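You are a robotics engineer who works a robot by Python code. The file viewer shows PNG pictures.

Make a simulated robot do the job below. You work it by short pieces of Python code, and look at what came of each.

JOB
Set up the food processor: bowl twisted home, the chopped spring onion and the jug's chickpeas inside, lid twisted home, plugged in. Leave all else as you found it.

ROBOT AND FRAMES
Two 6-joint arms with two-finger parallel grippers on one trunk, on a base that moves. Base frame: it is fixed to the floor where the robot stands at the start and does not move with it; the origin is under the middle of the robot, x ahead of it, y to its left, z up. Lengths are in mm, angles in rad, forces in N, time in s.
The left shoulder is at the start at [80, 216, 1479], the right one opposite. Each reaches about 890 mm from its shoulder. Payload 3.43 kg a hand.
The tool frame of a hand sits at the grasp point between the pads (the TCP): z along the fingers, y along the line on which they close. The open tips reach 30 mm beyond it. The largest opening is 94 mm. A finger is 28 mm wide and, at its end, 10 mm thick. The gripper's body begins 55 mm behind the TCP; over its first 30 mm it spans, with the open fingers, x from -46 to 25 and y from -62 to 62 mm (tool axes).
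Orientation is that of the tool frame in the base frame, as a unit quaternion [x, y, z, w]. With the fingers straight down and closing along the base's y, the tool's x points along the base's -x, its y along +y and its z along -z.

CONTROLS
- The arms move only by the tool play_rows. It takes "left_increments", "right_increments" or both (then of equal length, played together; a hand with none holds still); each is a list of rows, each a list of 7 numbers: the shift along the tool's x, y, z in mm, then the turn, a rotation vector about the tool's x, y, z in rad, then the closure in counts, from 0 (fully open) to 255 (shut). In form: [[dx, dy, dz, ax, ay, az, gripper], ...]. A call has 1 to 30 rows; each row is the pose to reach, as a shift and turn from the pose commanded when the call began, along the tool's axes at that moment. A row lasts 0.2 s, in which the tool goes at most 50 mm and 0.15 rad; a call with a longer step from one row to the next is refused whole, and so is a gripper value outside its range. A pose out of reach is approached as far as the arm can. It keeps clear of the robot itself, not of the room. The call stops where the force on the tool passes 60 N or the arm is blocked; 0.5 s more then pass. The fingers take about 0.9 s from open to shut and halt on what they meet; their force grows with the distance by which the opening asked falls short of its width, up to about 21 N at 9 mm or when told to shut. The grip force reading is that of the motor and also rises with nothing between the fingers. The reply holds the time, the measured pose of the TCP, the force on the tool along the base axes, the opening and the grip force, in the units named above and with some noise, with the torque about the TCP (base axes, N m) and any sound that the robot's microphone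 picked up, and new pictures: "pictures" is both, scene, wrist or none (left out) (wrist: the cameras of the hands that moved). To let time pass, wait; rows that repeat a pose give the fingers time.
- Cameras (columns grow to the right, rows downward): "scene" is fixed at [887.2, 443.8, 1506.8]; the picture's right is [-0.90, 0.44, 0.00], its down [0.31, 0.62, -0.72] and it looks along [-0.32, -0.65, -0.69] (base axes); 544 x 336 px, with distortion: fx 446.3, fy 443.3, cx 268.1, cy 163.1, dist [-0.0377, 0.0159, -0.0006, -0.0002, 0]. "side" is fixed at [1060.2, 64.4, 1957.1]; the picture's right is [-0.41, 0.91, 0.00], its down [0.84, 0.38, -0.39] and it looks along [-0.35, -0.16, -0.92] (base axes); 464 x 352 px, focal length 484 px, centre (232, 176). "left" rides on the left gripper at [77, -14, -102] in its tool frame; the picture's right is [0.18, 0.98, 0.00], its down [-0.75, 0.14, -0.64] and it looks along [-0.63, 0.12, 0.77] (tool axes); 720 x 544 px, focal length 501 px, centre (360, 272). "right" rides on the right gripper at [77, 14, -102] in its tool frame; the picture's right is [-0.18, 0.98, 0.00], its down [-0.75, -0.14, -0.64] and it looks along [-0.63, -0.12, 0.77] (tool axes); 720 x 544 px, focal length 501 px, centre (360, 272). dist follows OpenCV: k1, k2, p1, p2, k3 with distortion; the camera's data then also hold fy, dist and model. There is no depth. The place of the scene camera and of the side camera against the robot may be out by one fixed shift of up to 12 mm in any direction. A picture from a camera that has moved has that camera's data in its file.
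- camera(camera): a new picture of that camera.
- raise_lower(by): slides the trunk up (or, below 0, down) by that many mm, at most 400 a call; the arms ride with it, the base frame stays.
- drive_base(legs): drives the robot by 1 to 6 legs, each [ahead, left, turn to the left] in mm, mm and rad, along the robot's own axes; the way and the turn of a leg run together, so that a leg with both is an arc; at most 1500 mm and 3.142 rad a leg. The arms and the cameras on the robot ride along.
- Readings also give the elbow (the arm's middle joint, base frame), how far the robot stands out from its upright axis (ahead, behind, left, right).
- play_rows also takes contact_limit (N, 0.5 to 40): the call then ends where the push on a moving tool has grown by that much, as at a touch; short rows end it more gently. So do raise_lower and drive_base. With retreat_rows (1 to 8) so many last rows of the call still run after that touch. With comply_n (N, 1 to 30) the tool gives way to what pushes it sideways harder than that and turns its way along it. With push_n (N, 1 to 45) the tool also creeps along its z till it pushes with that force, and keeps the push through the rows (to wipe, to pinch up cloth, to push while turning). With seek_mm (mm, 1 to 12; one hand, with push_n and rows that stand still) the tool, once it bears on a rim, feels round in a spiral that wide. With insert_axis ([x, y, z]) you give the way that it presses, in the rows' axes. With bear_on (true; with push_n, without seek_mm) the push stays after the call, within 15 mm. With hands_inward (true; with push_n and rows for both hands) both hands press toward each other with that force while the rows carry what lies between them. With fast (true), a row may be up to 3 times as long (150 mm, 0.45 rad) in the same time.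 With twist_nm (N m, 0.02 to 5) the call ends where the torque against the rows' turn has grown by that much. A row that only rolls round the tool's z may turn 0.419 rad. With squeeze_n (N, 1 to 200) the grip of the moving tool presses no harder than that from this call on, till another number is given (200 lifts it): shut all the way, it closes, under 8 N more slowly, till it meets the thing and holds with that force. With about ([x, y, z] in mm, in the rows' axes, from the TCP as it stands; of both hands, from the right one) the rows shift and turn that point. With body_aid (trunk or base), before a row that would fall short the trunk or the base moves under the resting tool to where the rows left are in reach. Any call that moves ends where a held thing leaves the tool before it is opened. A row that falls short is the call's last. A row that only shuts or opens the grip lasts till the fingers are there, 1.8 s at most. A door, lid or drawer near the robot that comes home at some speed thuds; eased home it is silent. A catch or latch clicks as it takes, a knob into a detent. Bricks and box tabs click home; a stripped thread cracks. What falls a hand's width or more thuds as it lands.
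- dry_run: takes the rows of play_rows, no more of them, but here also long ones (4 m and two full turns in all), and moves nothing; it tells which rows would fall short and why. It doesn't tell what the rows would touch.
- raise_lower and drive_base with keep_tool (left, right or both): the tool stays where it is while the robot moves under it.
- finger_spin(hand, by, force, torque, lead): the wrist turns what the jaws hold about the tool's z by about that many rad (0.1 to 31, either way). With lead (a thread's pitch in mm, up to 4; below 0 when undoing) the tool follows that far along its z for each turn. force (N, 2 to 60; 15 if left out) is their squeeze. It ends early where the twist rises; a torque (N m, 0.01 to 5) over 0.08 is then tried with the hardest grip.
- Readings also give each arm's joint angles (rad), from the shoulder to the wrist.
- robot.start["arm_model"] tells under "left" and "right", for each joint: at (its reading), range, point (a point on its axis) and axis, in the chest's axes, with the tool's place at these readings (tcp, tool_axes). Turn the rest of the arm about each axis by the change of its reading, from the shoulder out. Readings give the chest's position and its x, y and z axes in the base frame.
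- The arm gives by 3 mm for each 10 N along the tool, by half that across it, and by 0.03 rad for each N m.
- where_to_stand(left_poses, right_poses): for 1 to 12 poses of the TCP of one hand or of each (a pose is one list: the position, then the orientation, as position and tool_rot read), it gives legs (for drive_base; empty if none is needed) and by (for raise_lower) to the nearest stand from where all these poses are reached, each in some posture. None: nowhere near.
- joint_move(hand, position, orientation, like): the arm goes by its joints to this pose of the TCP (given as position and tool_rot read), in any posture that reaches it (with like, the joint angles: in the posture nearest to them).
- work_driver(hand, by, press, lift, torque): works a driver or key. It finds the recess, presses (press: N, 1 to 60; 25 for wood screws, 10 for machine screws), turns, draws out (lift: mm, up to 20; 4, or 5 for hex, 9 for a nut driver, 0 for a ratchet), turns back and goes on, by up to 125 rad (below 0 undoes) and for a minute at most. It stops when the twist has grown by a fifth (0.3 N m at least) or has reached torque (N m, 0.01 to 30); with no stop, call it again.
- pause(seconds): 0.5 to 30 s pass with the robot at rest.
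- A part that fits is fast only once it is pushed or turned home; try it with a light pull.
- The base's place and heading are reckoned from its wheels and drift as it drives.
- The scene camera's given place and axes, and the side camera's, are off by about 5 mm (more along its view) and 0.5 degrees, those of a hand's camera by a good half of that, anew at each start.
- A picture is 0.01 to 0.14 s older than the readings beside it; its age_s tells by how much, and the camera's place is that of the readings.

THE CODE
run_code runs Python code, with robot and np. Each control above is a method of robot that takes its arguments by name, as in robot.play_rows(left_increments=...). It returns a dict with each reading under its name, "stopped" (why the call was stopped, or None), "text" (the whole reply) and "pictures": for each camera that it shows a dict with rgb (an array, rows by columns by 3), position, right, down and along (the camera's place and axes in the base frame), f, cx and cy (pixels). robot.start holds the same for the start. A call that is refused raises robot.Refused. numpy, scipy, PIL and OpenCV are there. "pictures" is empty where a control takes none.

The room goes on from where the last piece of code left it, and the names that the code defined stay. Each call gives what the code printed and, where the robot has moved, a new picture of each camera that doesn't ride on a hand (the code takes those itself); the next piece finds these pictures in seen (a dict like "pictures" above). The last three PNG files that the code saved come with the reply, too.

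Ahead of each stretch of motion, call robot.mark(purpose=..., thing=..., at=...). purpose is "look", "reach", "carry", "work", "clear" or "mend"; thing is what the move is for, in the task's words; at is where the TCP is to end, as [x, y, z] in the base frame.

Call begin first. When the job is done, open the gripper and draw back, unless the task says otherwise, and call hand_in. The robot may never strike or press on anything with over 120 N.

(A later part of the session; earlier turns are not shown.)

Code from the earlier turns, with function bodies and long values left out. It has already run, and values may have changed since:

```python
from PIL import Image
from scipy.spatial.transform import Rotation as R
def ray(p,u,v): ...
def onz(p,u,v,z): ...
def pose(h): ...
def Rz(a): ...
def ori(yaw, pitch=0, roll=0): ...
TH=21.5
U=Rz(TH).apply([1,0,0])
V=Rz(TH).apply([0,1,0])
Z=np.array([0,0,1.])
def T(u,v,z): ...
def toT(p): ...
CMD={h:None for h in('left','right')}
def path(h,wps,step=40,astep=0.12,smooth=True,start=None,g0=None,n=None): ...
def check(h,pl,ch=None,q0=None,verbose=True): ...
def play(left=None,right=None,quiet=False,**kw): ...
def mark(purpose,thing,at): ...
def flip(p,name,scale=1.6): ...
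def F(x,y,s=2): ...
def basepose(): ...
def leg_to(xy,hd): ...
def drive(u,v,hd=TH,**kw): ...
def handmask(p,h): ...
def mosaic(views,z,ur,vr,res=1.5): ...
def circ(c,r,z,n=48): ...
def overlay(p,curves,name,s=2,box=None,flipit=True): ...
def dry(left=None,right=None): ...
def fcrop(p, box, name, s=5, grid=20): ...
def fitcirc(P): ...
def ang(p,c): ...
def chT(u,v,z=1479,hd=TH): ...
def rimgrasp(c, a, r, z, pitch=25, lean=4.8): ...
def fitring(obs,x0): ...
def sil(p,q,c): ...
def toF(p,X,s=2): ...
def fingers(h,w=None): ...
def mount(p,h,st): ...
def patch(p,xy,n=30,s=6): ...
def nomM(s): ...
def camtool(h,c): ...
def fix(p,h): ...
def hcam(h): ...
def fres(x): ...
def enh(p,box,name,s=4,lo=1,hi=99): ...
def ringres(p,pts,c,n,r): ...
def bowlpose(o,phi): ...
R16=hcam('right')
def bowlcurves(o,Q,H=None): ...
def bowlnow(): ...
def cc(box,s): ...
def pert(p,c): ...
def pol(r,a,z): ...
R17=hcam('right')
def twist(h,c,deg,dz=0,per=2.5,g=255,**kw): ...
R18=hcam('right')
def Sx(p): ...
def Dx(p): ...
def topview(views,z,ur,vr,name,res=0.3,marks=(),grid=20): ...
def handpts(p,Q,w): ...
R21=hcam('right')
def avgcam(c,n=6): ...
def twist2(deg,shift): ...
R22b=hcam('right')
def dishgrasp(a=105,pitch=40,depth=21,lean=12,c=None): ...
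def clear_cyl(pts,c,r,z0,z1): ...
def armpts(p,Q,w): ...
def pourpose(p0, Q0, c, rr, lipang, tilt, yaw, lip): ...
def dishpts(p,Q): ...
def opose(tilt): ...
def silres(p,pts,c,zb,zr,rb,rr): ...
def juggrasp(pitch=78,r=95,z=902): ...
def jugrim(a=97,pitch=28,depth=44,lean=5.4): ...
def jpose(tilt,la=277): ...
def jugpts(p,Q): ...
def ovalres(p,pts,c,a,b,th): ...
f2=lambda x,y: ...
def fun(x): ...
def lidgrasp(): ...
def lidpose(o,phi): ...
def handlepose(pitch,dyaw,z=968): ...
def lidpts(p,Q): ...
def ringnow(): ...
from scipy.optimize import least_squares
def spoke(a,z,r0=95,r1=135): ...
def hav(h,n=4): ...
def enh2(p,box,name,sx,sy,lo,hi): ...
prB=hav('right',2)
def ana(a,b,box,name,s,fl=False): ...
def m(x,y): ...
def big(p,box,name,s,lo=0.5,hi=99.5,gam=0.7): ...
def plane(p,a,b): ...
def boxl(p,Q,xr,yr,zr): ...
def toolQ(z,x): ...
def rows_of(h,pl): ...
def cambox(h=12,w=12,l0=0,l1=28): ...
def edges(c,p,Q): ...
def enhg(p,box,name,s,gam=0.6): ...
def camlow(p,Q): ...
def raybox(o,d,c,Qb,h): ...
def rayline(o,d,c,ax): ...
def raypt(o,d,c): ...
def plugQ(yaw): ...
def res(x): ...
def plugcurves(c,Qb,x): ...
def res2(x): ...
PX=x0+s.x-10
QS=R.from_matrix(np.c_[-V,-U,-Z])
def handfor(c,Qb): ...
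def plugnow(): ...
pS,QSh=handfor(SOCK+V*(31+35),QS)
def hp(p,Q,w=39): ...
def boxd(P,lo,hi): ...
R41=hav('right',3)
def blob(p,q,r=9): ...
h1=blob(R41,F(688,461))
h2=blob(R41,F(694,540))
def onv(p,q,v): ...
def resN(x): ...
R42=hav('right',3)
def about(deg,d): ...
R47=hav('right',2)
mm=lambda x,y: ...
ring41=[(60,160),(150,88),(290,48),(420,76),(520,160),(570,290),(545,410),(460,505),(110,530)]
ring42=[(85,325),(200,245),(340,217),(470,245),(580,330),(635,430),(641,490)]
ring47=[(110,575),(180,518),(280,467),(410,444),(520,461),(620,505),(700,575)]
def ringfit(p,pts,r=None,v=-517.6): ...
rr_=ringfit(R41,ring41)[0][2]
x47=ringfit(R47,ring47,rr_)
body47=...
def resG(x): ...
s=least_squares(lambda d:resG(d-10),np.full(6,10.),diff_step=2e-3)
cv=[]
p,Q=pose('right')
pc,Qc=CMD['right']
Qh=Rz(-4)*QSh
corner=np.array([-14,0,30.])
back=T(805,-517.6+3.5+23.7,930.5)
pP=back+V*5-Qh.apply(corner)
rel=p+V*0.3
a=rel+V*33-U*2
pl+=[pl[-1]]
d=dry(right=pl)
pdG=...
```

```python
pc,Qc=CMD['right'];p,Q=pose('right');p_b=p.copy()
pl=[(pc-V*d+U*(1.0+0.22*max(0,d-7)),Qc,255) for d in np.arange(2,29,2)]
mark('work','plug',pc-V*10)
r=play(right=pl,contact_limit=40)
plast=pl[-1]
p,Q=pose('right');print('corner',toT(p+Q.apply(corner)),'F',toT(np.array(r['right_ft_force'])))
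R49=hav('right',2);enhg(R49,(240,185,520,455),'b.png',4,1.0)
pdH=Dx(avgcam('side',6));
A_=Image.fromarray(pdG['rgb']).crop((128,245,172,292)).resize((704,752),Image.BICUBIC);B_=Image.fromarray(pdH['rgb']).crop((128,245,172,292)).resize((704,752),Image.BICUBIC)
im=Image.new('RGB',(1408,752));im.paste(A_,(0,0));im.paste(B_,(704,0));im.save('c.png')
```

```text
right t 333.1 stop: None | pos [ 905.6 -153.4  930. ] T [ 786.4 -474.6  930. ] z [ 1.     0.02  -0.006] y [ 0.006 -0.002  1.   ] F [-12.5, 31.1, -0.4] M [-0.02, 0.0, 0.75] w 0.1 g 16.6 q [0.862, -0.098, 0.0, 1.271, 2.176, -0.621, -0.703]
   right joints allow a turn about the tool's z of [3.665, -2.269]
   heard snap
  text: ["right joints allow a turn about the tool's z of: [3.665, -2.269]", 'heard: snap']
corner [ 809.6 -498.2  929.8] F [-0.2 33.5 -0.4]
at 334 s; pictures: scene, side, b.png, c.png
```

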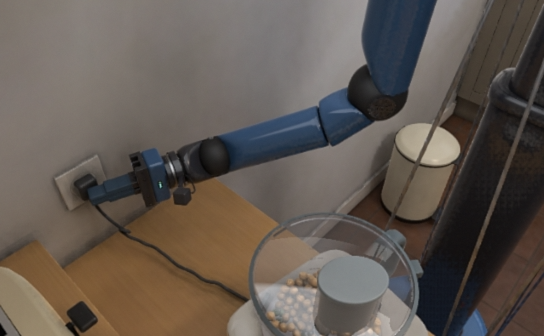

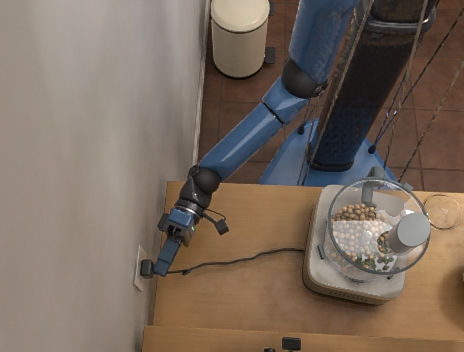

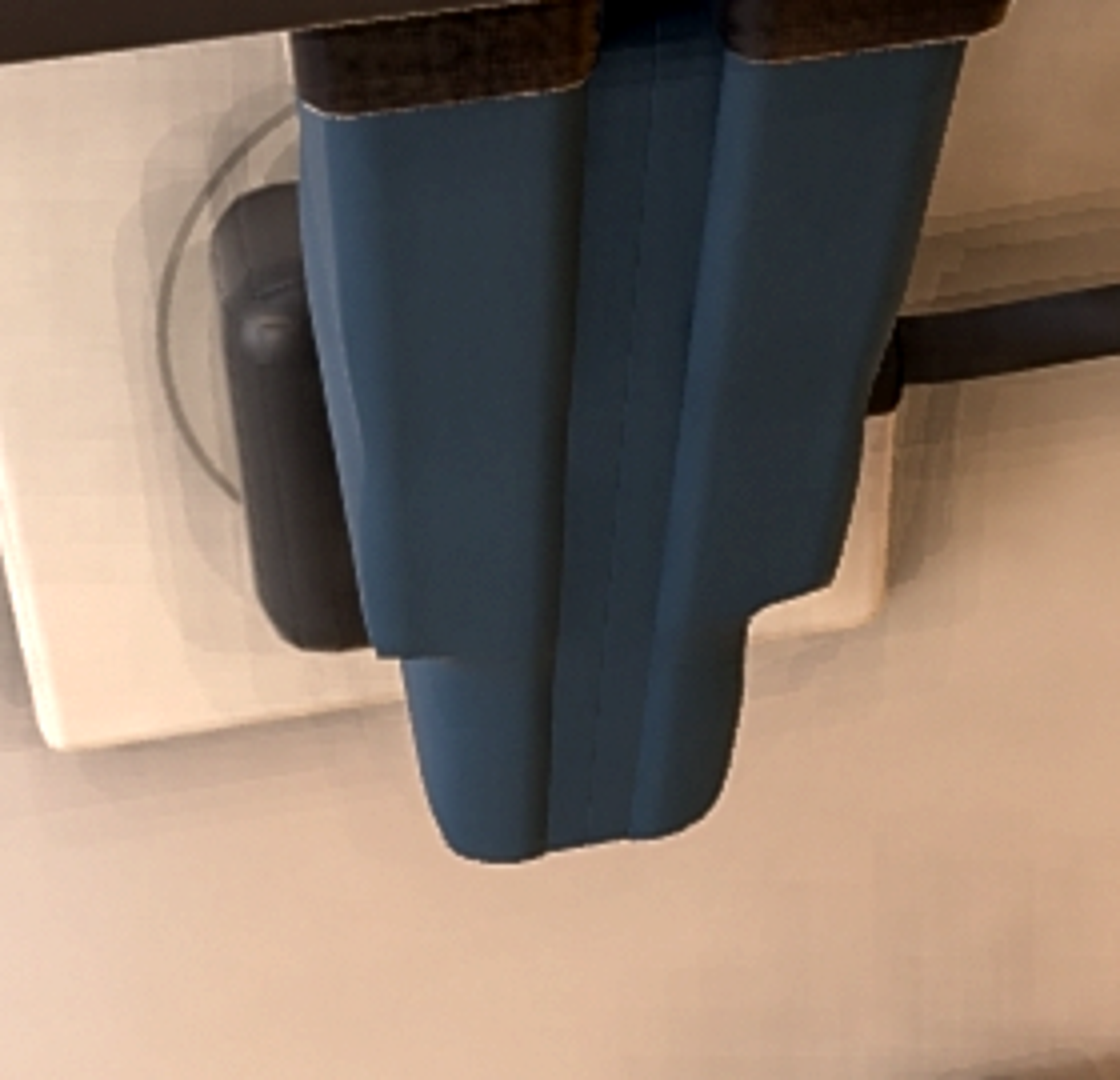

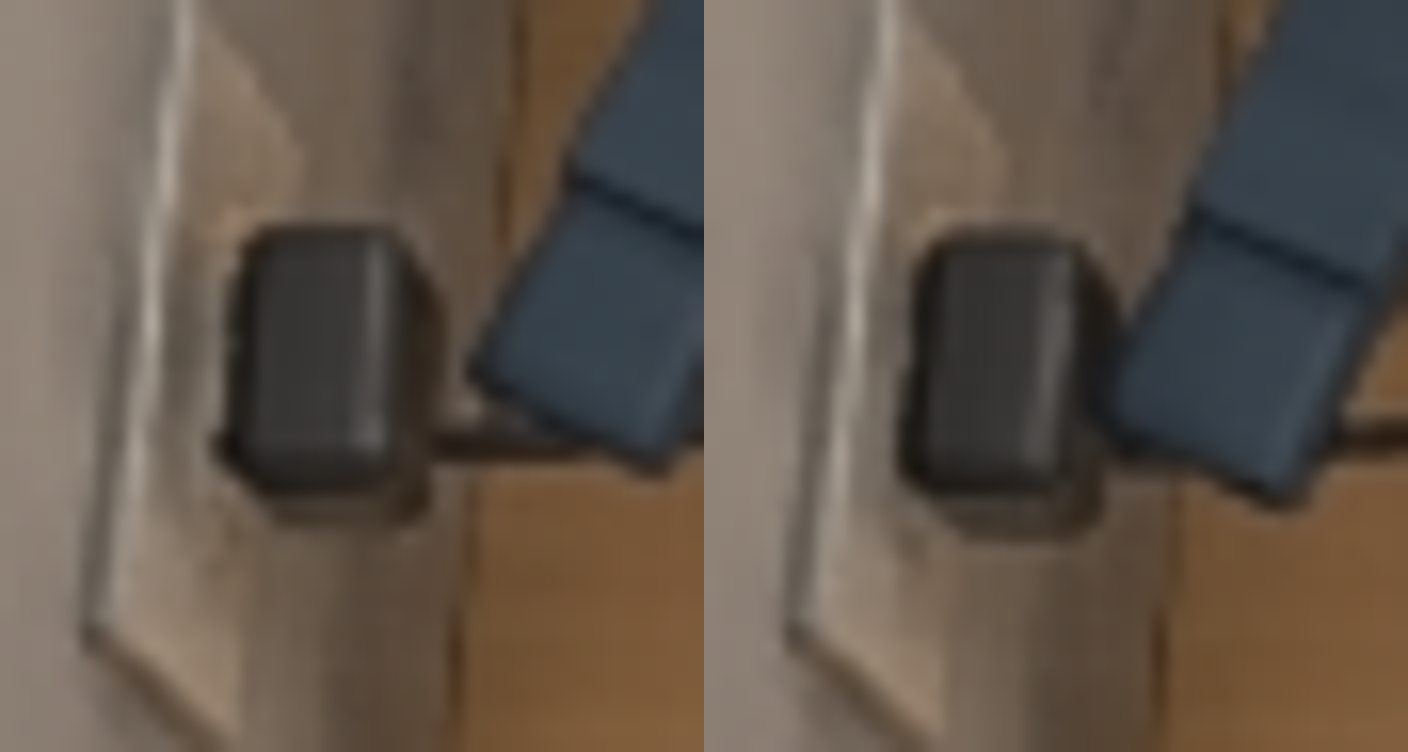

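```python
CMD['right']=(plast[0],plast[1])
p,Q=pose('right');pc,Qc=CMD['right']
parkR=T(690,-385,1000);QparkR=ori(TH-15,72,85)
pl=path('right',[(p+V*25-U*4,Qc,255),(p+V*55-U*35+Z*20,Qc,130),(parkR,QparkR,0)],step=20,astep=0.08)
pl+=[pl[-1]]
check('right',pl)
d=dry(right=pl)
if 'every row' in d['text']:
    mark('clear','plug',parkR)
    r=play(right=pl)
    R50=hav('right',3);flip(R50,'a.png',1.8)
    pdI=Dx(avgcam('side',8));psI=Sx(avgcam('scene',8))
    cv=[plugcurves(T(800.7,-519.3+PX[4],931),QS,PX)[0]]
    overlay(pdI,cv,'b.png',s=20,box=(128,243,175,295),flipit=False)
    mI=big(pdI,(300,155,440,305),'c.png',8,gam=1)
```

```text
right n 12 ik worst 0.0 jump 0.27 end [ 1.02 -0.51  0.    2.02  1.18 -0.78  0.16] min [ 0.79 -0.51  0.    1.26  1.18 -0.78 -0.81] max [ 1.02 -0.09  0.    2.02  2.31 -0.51  0.16]
DRY: right hand would fall short: row 5, 6, 7, 8, 9, 10, 11, 12 (row 5: the arm would meet the robot's body; short by 16.0 mm and 0.0 rad; no clear posture reaches the last pose from here; it does with the base 71.0 mm ahead and -71.0 to the left; with body_aid the robot looks for a place from which the rows are in reach)
at 338 s; pictures: scene, side
```

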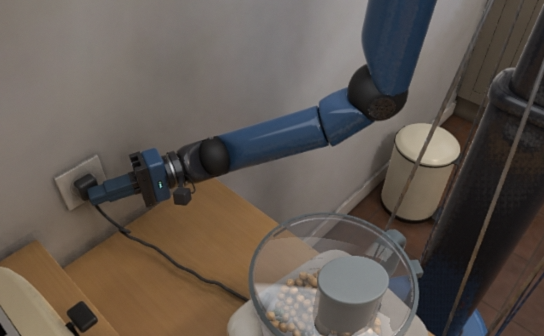

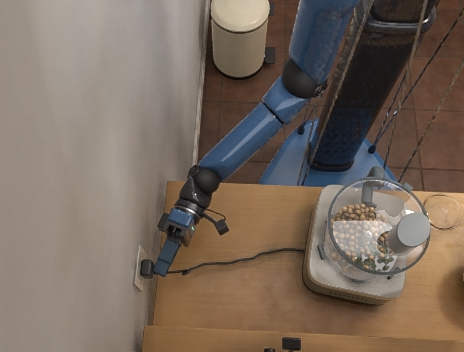

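```python
parkR=T(785,-395,1000);QparkR=ori(TH-12,58,85)
pl=path('right',[(p+V*25,Qc,255),(p+V*55+U*2+Z*20,ori(TH-15,80,88),130),(parkR,QparkR,0)],step=18,astep=0.08)
pl+=[pl[-1]]
check('right',pl)
for w in pl[::2]:
    P=np.array([toT(x) for x in hp(w[0],w[1],94*(1-w[2]/255))])
    print(toT(w[0]),'wall',round(P[:,1].min()+522),'shelf',round(boxd(P,(915,-520,860),(1300,400,885))),'toaster',round(boxd(P,(935,-340,885),(1200,-100,1090))),'proc',round(boxd(P,(570,-175,780),(850,70,1140))),'zmin',round(P[:,2].min()))
d=dry(right=pl)
if 'every row' in d['text']:
    mark('clear','plug',parkR)
    r=play(right=pl)
    R50=hav('right',3);flip(R50,'a.png',1.8)
    pdI=Dx(avgcam('side',8));psI=Sx(avgcam('scene',8))
    cv=[plugcurves(T(800.7,-519.3+PX[4],931),QS,PX)[0]]
    overlay(pdI,cv,'b.png',s=20,box=(128,243,175,295),flipit=False)
    mI=big(pdI,(300,155,440,305),'c.png',8,gam=1)
```

```text
right n 13 ik worst 0.0 jump 0.28 end [ 0.7  -0.25  0.    1.99  0.55 -0.86  0.84] min [ 0.7  -0.27  0.    1.25  0.55 -0.86 -0.79] max [ 0.86 -0.09  0.    1.99  2.28 -0.49  0.84]
[ 787.9 -482.3  930.5] wall 15 shelf 99 toaster 181 proc 166 zmin 876
[ 786.7 -452.3  931.4] wall 45 shelf 100 toaster 160 proc 136 zmin 877
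[ 787.7 -430.   943.1] wall 67 shelf 101 toaster 140 proc 120 zmin 894
[ 787.7 -415.   959.4] wall 77 shelf 109 toaster 126 proc 110 zmin 909
[ 786.4 -405.6  978.5] wall 84 shelf 124 toaster 115 proc 103 zmin 918
[ 785.3 -396.9  996.2] wall 91 shelf 140 toaster 104 proc 97 zmin 927
[ 785. -395. 1000.] wall 92 shelf 144 toaster 101 proc 96 zmin 930
DRY: right hand would fall short: row 7, 8, 9, 10, 11, 12, 13 (row 7: the arm would meet the robot's body; short by 10.0 mm and 0.07 rad; another posture of the arm reaches the last pose; with body_aid the robot looks for a place from which the rows are in reach)
at 342 s; pictures: scene, side
```

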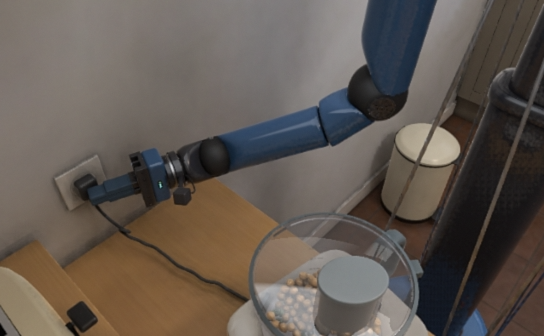

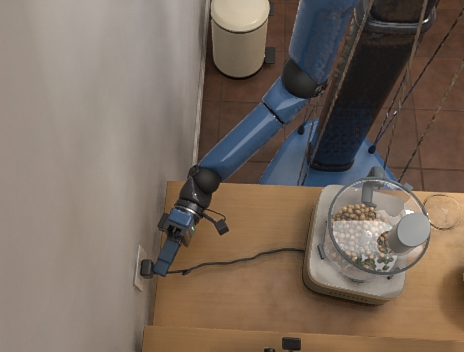

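```python
parkR=T(810,-400,965);QparkR=ori(TH-5,52,85)
pl=path('right',[(p+V*25+U*2,Qc,255),(p+V*52+U*14+Z*8,ori(TH-12,78,88),130),(parkR,QparkR,0)],step=18,astep=0.08)
pl+=[pl[-1]]
check('right',pl)
for w in pl[::2]:
    P=np.array([toT(x) for x in hp(w[0],w[1],94*(1-w[2]/255))])
    print(toT(w[0]),'wall',round(P[:,1].min()+522),'shelf',round(boxd(P,(915,-520,860),(1300,400,885))),'toaster',round(boxd(P,(935,-340,885),(1200,-100,1090))),'proc',round(boxd(P,(570,-175,780),(850,70,1140))),'zmin',round(P[:,2].min()))
d=dry(right=pl)
if 'every row' in d['text']:
    mark('clear','plug',parkR)
    r=play(right=pl)
    R50=hav('right',3);flip(R50,'a.png',1.8)
    pdI=Dx(avgcam('side',8));psI=Sx(avgcam('scene',8))
    cv=[plugcurves(T(800.7,-519.3+PX[4],931),QS,PX)[0]]
    overlay(pdI,cv,'b.png',s=20,box=(128,243,175,295),flipit=False)
    mI=big(pdI,(300,155,440,305),'c.png',8,gam=1)
```

```text
right n 15 ik worst 0.0 jump 0.22 end [ 0.69 -0.14  0.    1.83  0.57 -0.97  0.73] min [ 0.69 -0.19  0.    1.25  0.57 -0.97 -0.8 ] max [ 0.86 -0.09  0.    1.83  2.29 -0.51  0.73]
[ 788.2 -482.3  930.5] wall 15 shelf 98 toaster 181 proc 166 zmin 876
[ 789.  -453.1  930.5] wall 45 shelf 98 toaster 158 proc 137 zmin 876
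[ 794.5 -435.9  934.1] wall 60 shelf 93 toaster 139 proc 126 zmin 885
[ 800.3 -422.7  939. ] wall 67 shelf 92 toaster 121 proc 120 zmin 893
[ 803.6 -415.   947.1] wall 71 shelf 99 toaster 107 proc 117 zmin 892
[ 806.6 -407.9  955.5] wall 75 shelf 108 toaster 94 proc 115 zmin 892
[ 809.4 -401.4  963.3] wall 79 shelf 118 toaster 80 proc 112 zmin 895
[ 810. -400.  965.] wall 80 shelf 118 toaster 77 proc 111 zmin 896
DRY: every row is in reach
right t 349.5 stop: None | pos [900.  -78.  964.7] T [ 808.8 -402.4  964.7] z [ 0.751  0.221 -0.622] y [0.573 0.252 0.78 ] F [-0.5, 0.1, 0.2] M [0.01, 0.02, 0.02] w 91.2 g 0.1 q [0.686, -0.136, 0.0, 1.843, 0.559, -0.976, 0.757]
   right joints allow a turn about the tool's z of [2.269, -3.665]
  text: ["right joints allow a turn about the tool's z of: [2.269, -3.665]"]
at 352 s; pictures: scene, side, a.png, b.png, c.png
```

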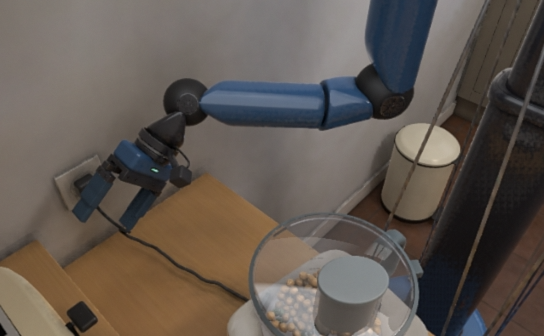

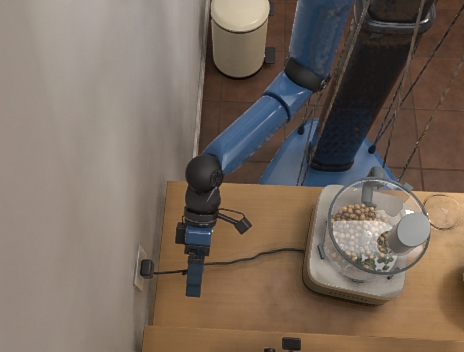

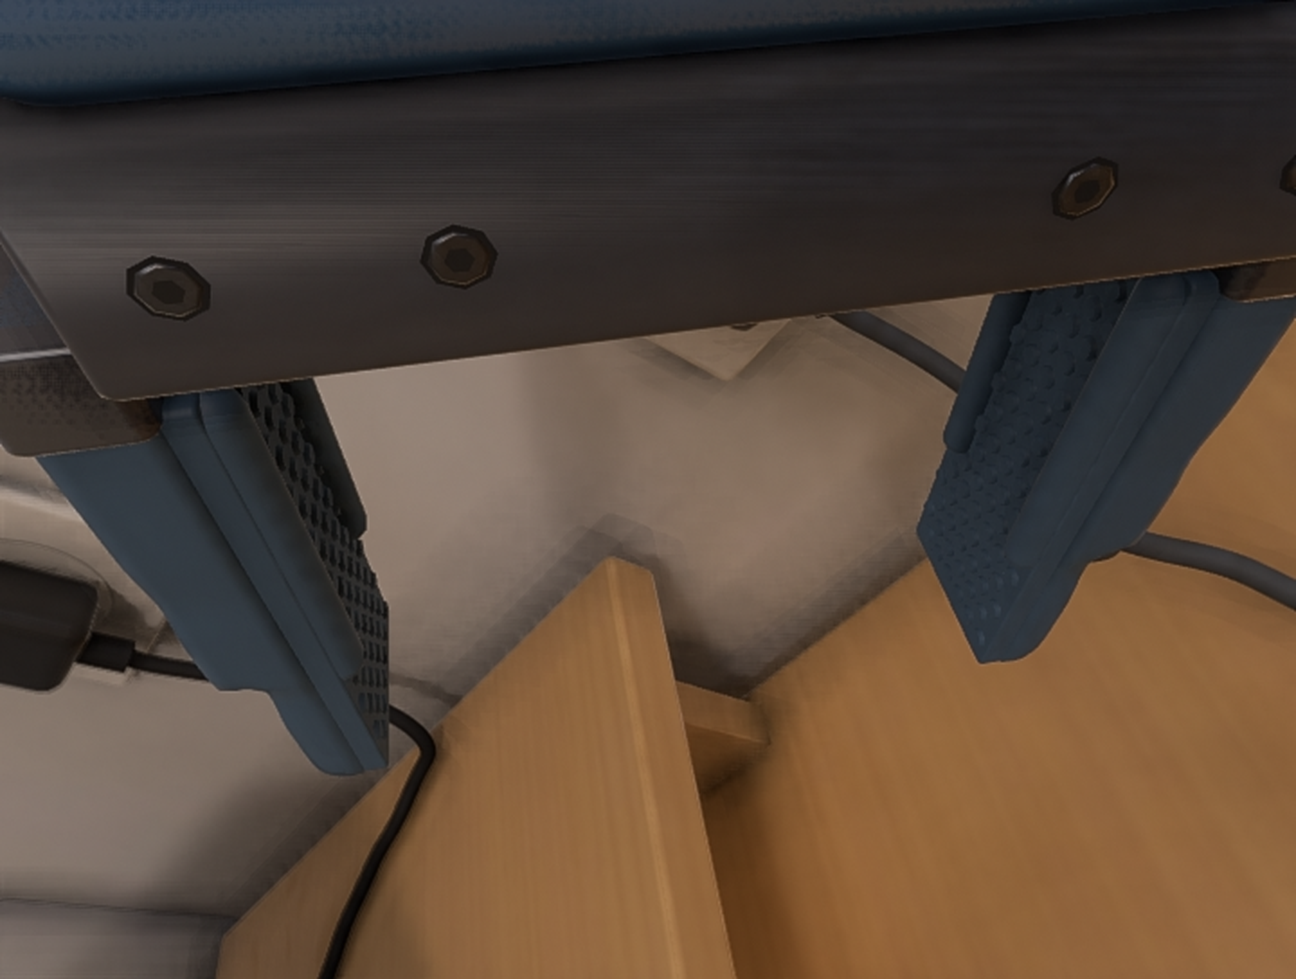

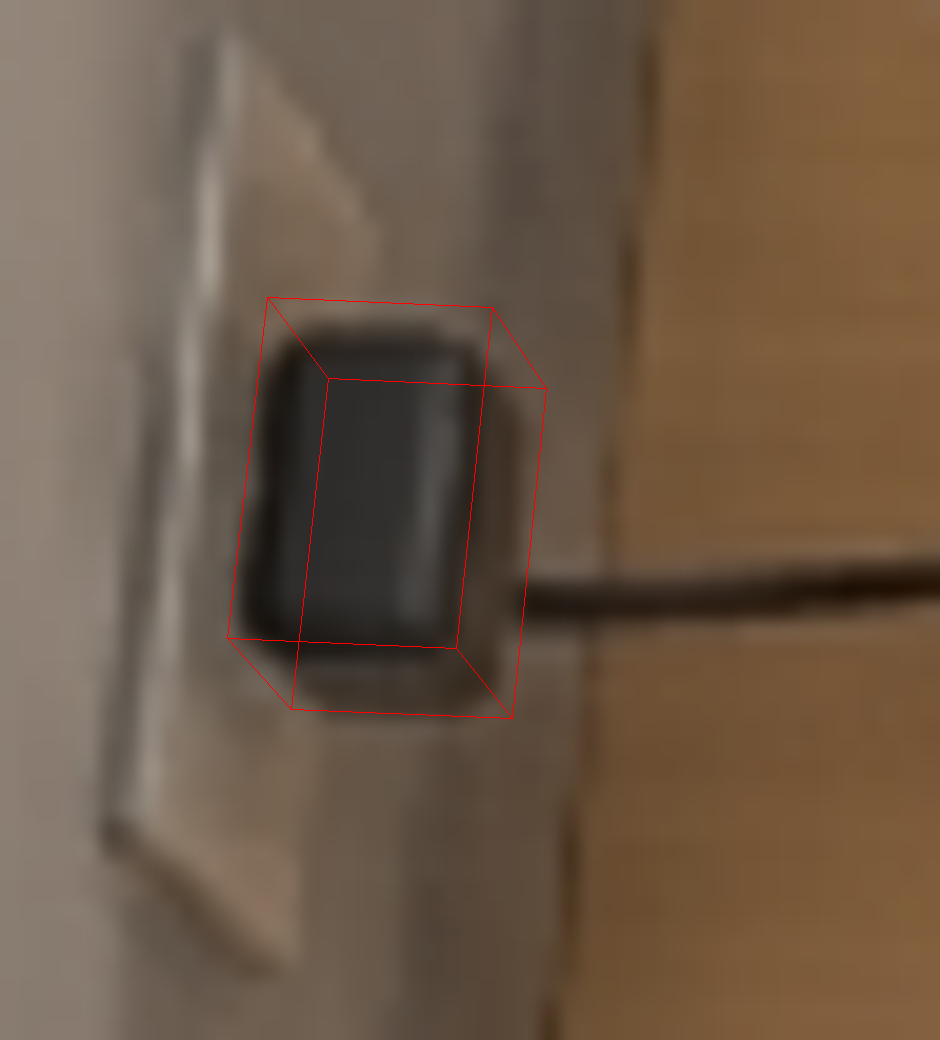

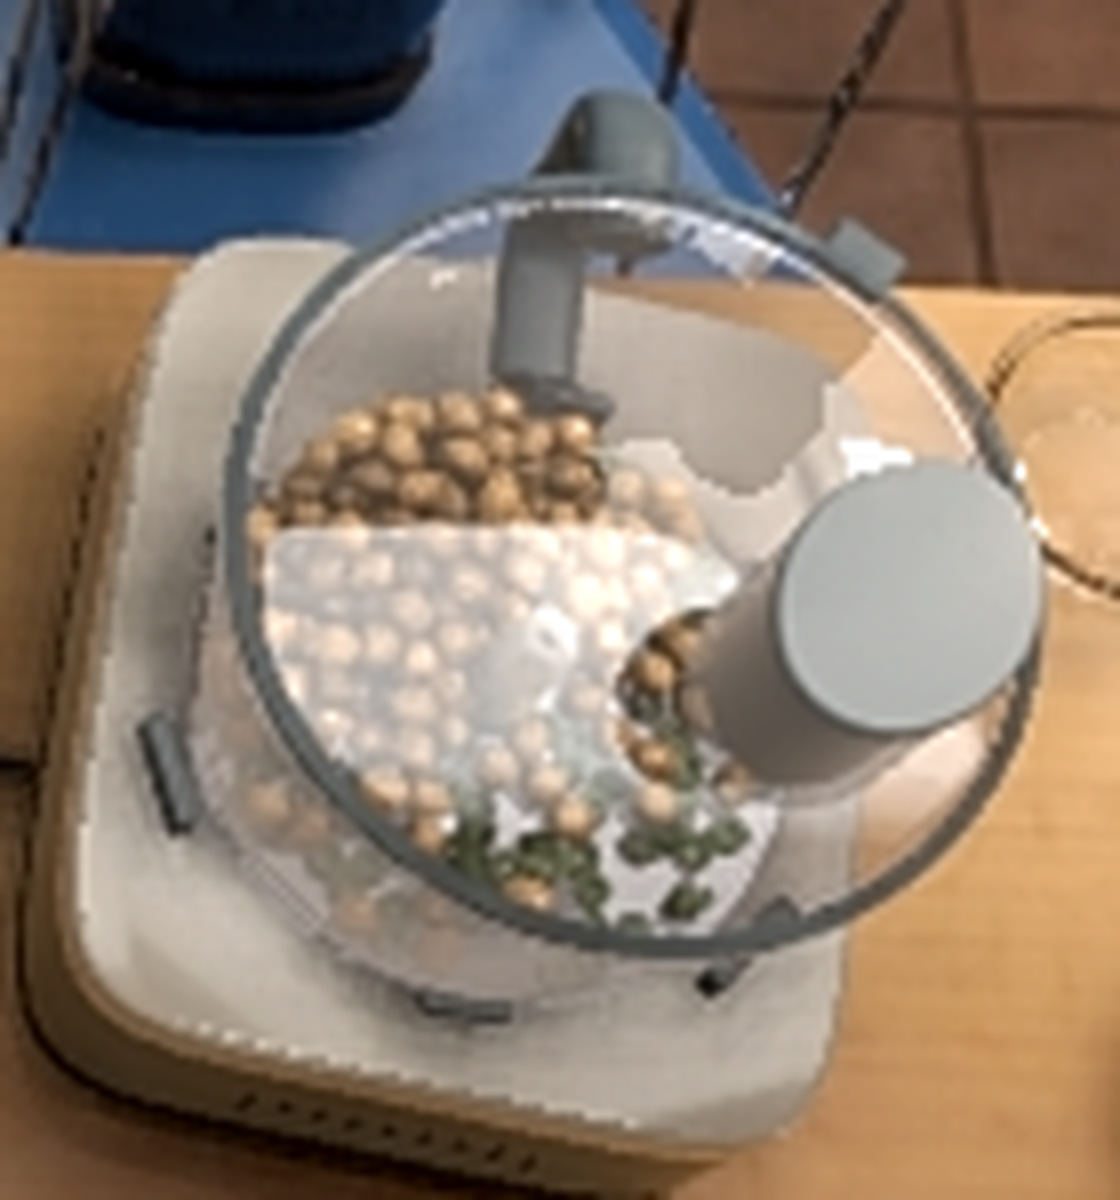

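```python
rp=[(235,480),(300,310),(420,215),(560,178),(720,200),(950,350),(1025,720),(930,860),(780,945),(640,958),(450,895),(300,750),(232,600)]
X=np.array([toT(onz(pdI,*mI(*q),1044)) for q in rp])[:,:2]
s=least_squares(lambda x:np.linalg.norm(X-x[:2],axis=1)-x[2],[715,-45,100]);print(s.x,np.std(s.fun));CC=T(s.x[0],s.x[1],0)
for nm,q,z in(('tab L',(846,217),1044),('tab R',(906,262),1044),('hand top L',(572,112),1020),('hand top R',(676,125),1020),('bracket',(620,240),1015),('low arm L',(497,320),915),('low arm R',(578,330),915),('lug back',(463,1012),902),('block R',(165,772),905),('block front',(560,398),905),('cap',(911,596),1128)):
    print(nm,ang(onz(pdI,*mI(*q),z),CC))
sp=robot.start['pictures']
A_=Image.fromarray(sp['side']['rgb']).crop((280,150,464,320)).resize((736,680),Image.BICUBIC);B_=Image.fromarray(pdI['rgb']).crop((280,150,464,320)).resize((736,680),Image.BICUBIC)
im=Image.new('RGB',(1472,680));im.paste(A_,(0,0));im.paste(B_,(736,0));im.save('a.png')
mS=big(psI,(220,190,450,336),'b.png',6,gam=1)
L51=hav('left',2);flip(L51,'c.png',1.6)
```

```text
[716.60896213 -44.21552174  98.96217952] 0.6894192579884124
tab L (146.4, 109.1)
tab R (136.9, 108.7)
hand top L (180.0, 127.6)
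hand top R (167.8, 128.0)
bracket (173.0, 94.6)
low arm L (177.1, 108.6)
low arm R (165.1, 110.1)
lug back (-7.9, 87.4)
block R (-74.7, 94.5)
block front (164.5, 92.6)
cap (45.7, 48.9)
at 356 s; pictures: a.png, b.png, c.png
```

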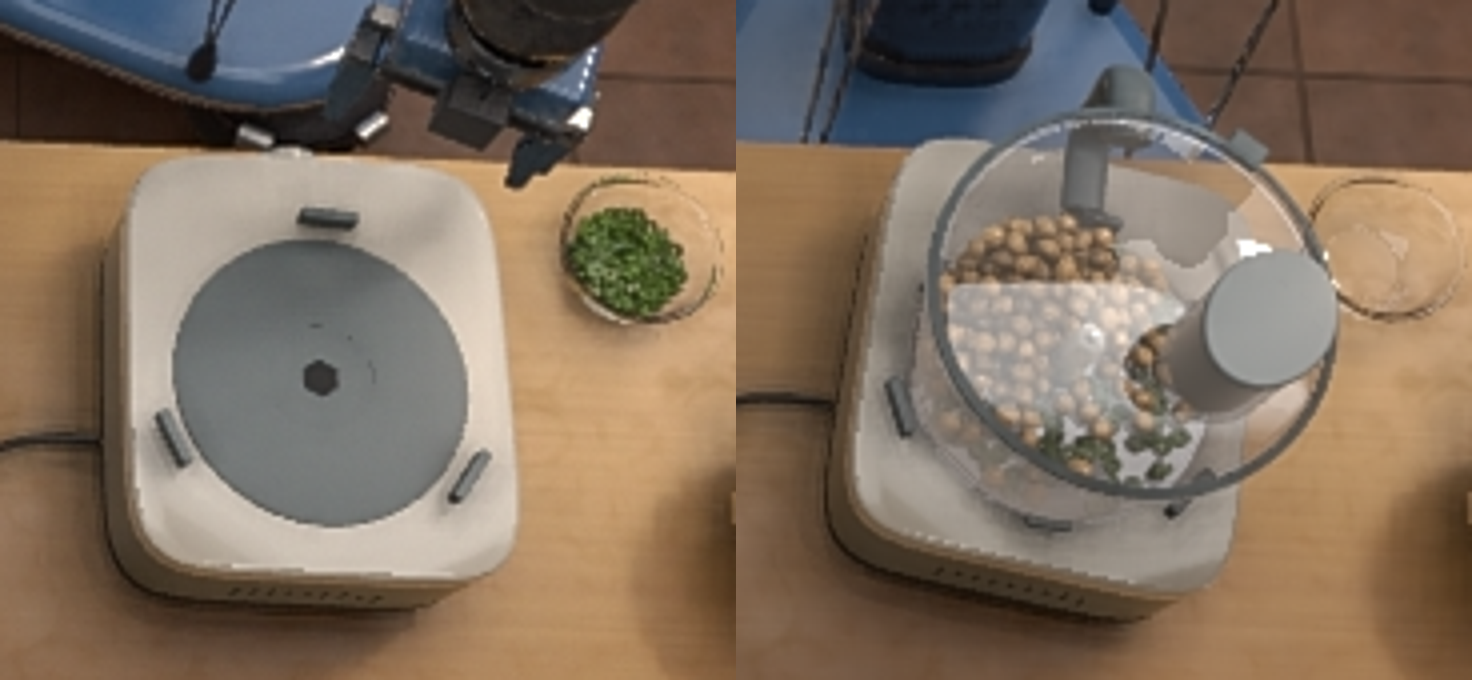

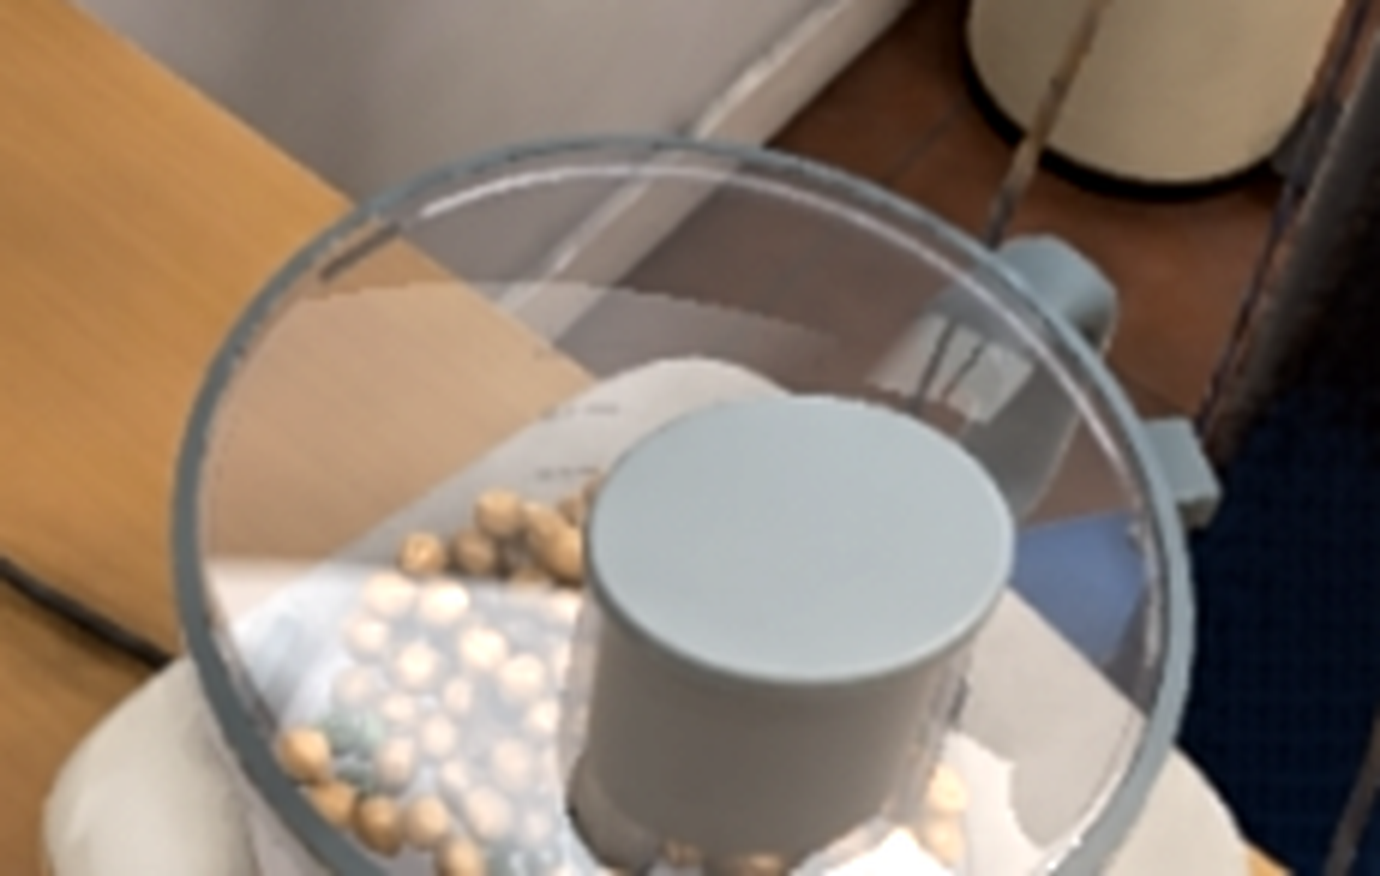

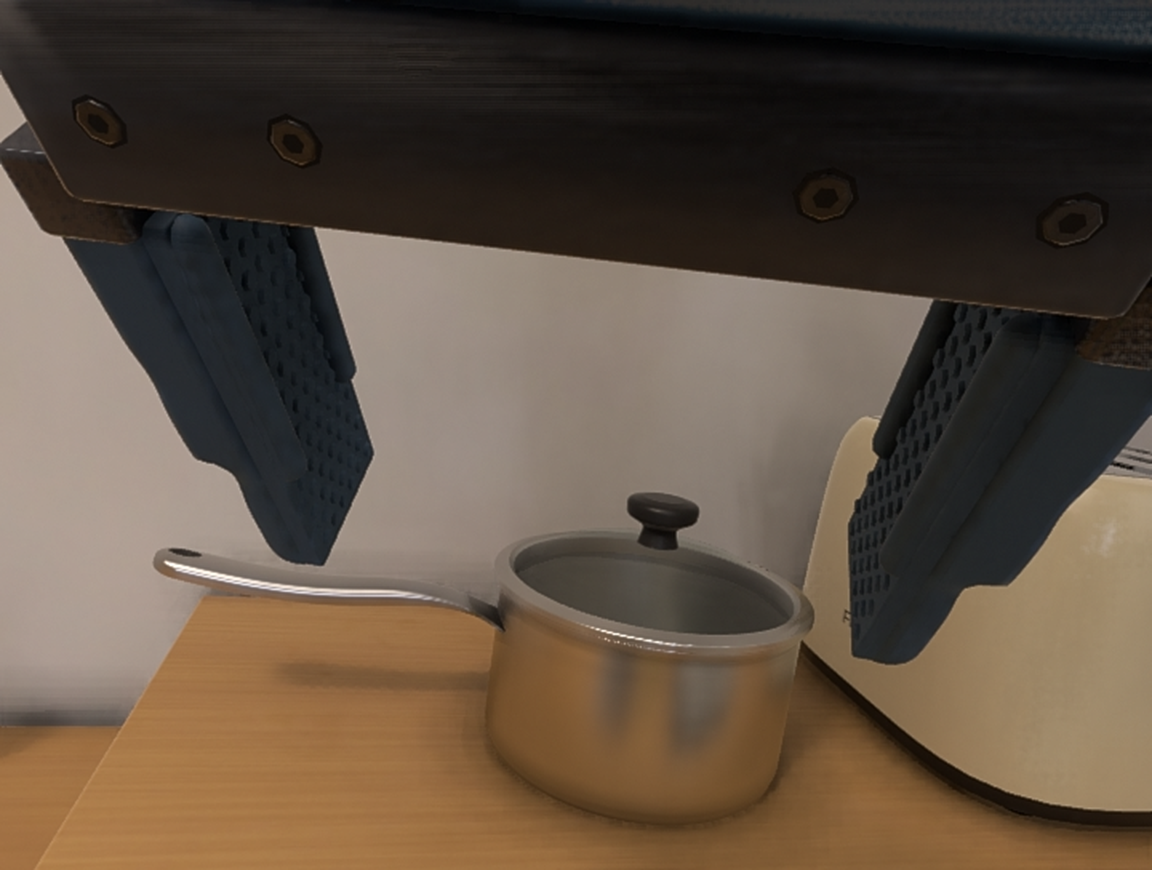

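```python
flip(R21,'a.png',1.7);flip(R22b,'b.png',1.7)
enhg(prB,(60,350,220,470),'c.png',8,0.7)
S0=Dx(sp['side'])
c0_=onz(S0,280+320/4-.5,150+378/4-.5,897);print('start centre',toT(c0_),'now',toT(CC))
for q in[(328,218),(173,437),(469,476)]: print(ang(onz(S0,280+q[0]/4-.5,150+q[1]/4-.5,905),c0_))
```

```text
start centre [719.8 -45.7 897. ] now [716.6 -44.2   0. ]
(175.1, 92.4)
(-65.3, 93.0)
(54.9, 92.6)
at 356 s; pictures: a.png, b.png, c.png
```

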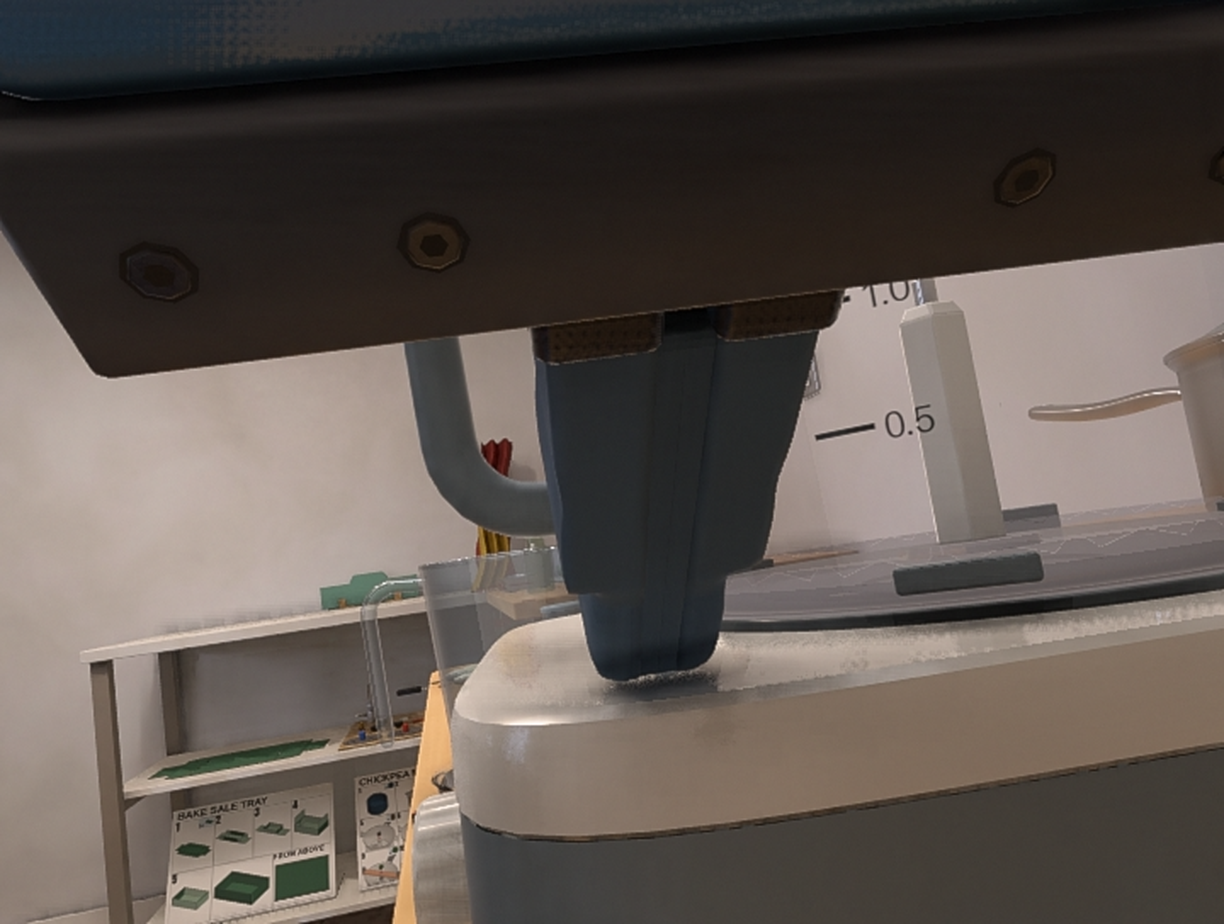

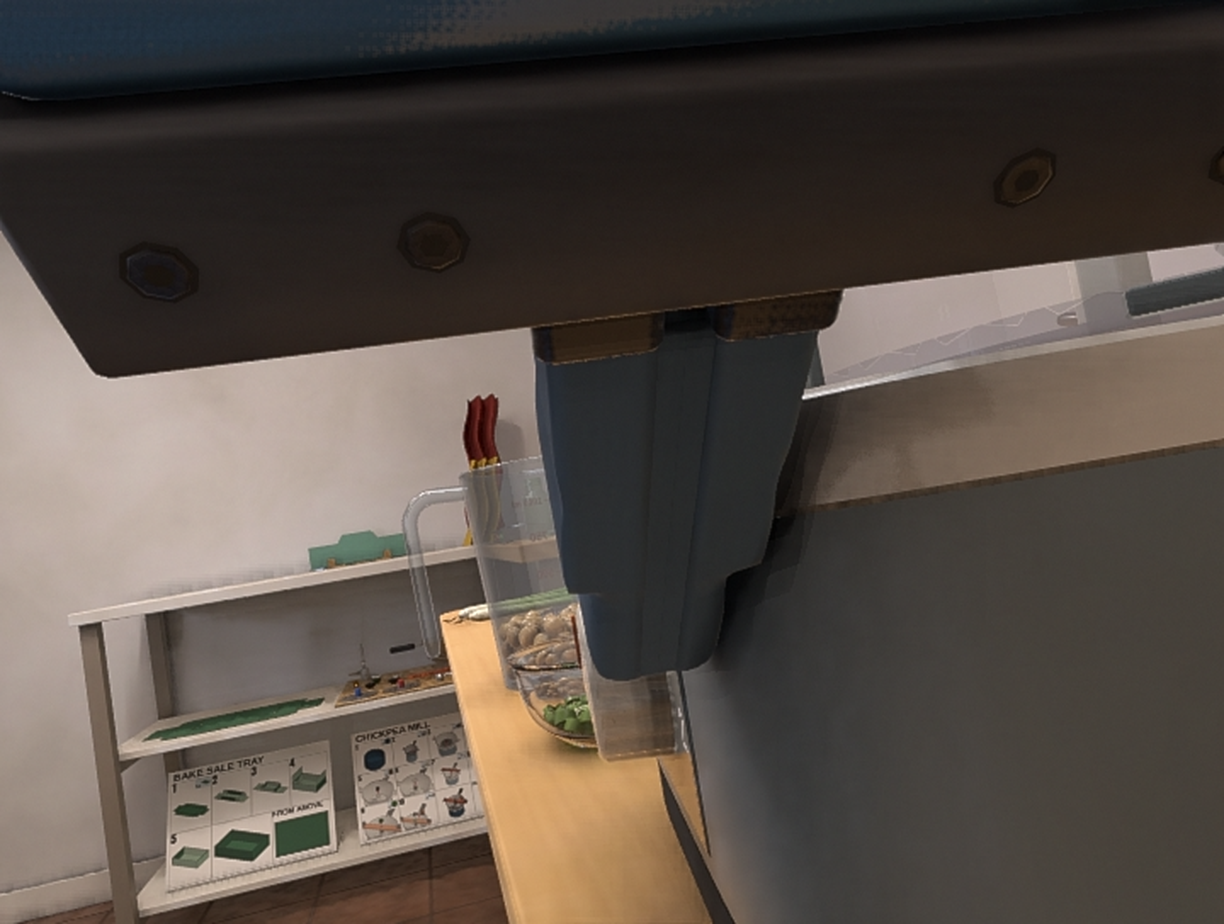

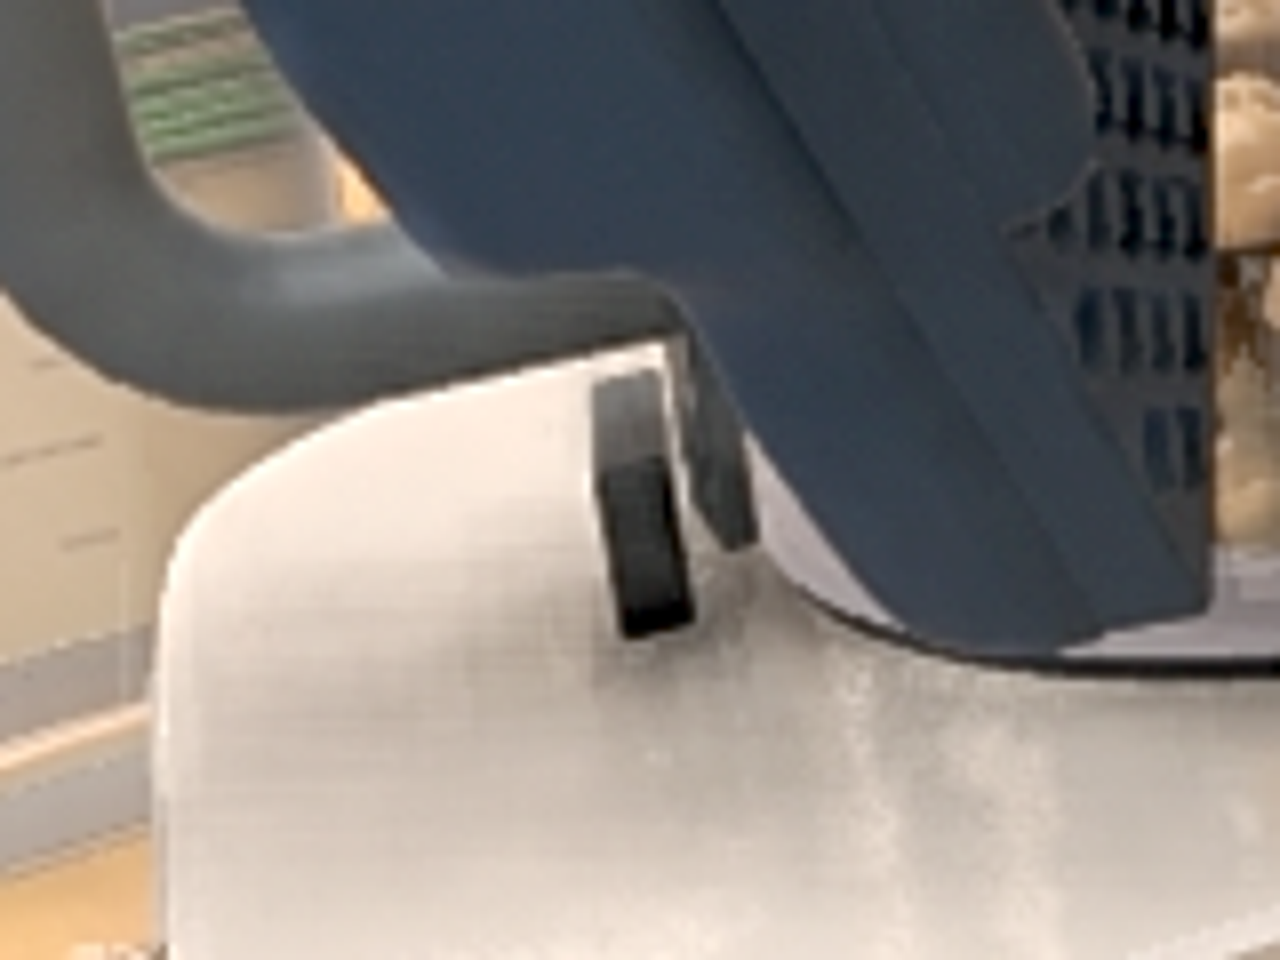

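```python
for k,nm in((R16,'a.png'),(R17,'b.png'),(R18,'c.png')): enhg(k,(0,180,560,544),nm,2.3,0.9)
import linecache,re
ks=sorted([k for k in linecache.cache if re.match(r'code\d+$',k)],key=lambda s:int(s[4:]))
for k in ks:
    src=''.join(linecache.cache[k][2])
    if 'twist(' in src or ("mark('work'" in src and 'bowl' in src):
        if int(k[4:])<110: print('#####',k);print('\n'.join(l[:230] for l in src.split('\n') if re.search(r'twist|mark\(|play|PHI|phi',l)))
```

```text
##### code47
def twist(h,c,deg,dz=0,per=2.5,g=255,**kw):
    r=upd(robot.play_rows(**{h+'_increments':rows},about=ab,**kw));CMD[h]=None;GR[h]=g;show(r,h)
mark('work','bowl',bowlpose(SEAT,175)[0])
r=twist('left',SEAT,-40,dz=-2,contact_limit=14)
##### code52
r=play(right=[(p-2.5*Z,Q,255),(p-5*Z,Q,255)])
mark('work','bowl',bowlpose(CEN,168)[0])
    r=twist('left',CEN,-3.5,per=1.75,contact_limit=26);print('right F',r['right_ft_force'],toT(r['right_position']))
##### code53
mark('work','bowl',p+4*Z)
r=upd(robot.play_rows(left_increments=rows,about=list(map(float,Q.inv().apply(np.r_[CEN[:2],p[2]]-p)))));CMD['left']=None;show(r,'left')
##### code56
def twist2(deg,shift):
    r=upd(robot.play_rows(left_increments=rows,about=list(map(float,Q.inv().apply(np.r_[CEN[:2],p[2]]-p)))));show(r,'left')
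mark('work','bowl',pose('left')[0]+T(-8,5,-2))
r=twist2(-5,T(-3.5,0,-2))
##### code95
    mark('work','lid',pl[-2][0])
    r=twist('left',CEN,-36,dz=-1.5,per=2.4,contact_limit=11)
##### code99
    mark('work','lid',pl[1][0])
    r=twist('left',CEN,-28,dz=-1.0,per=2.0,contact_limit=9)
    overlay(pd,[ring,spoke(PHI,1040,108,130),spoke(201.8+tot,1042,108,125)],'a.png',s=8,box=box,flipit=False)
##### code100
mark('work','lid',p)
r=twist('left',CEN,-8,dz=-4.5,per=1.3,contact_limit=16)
at 356 s; pictures: a.png, b.png, c.png
```

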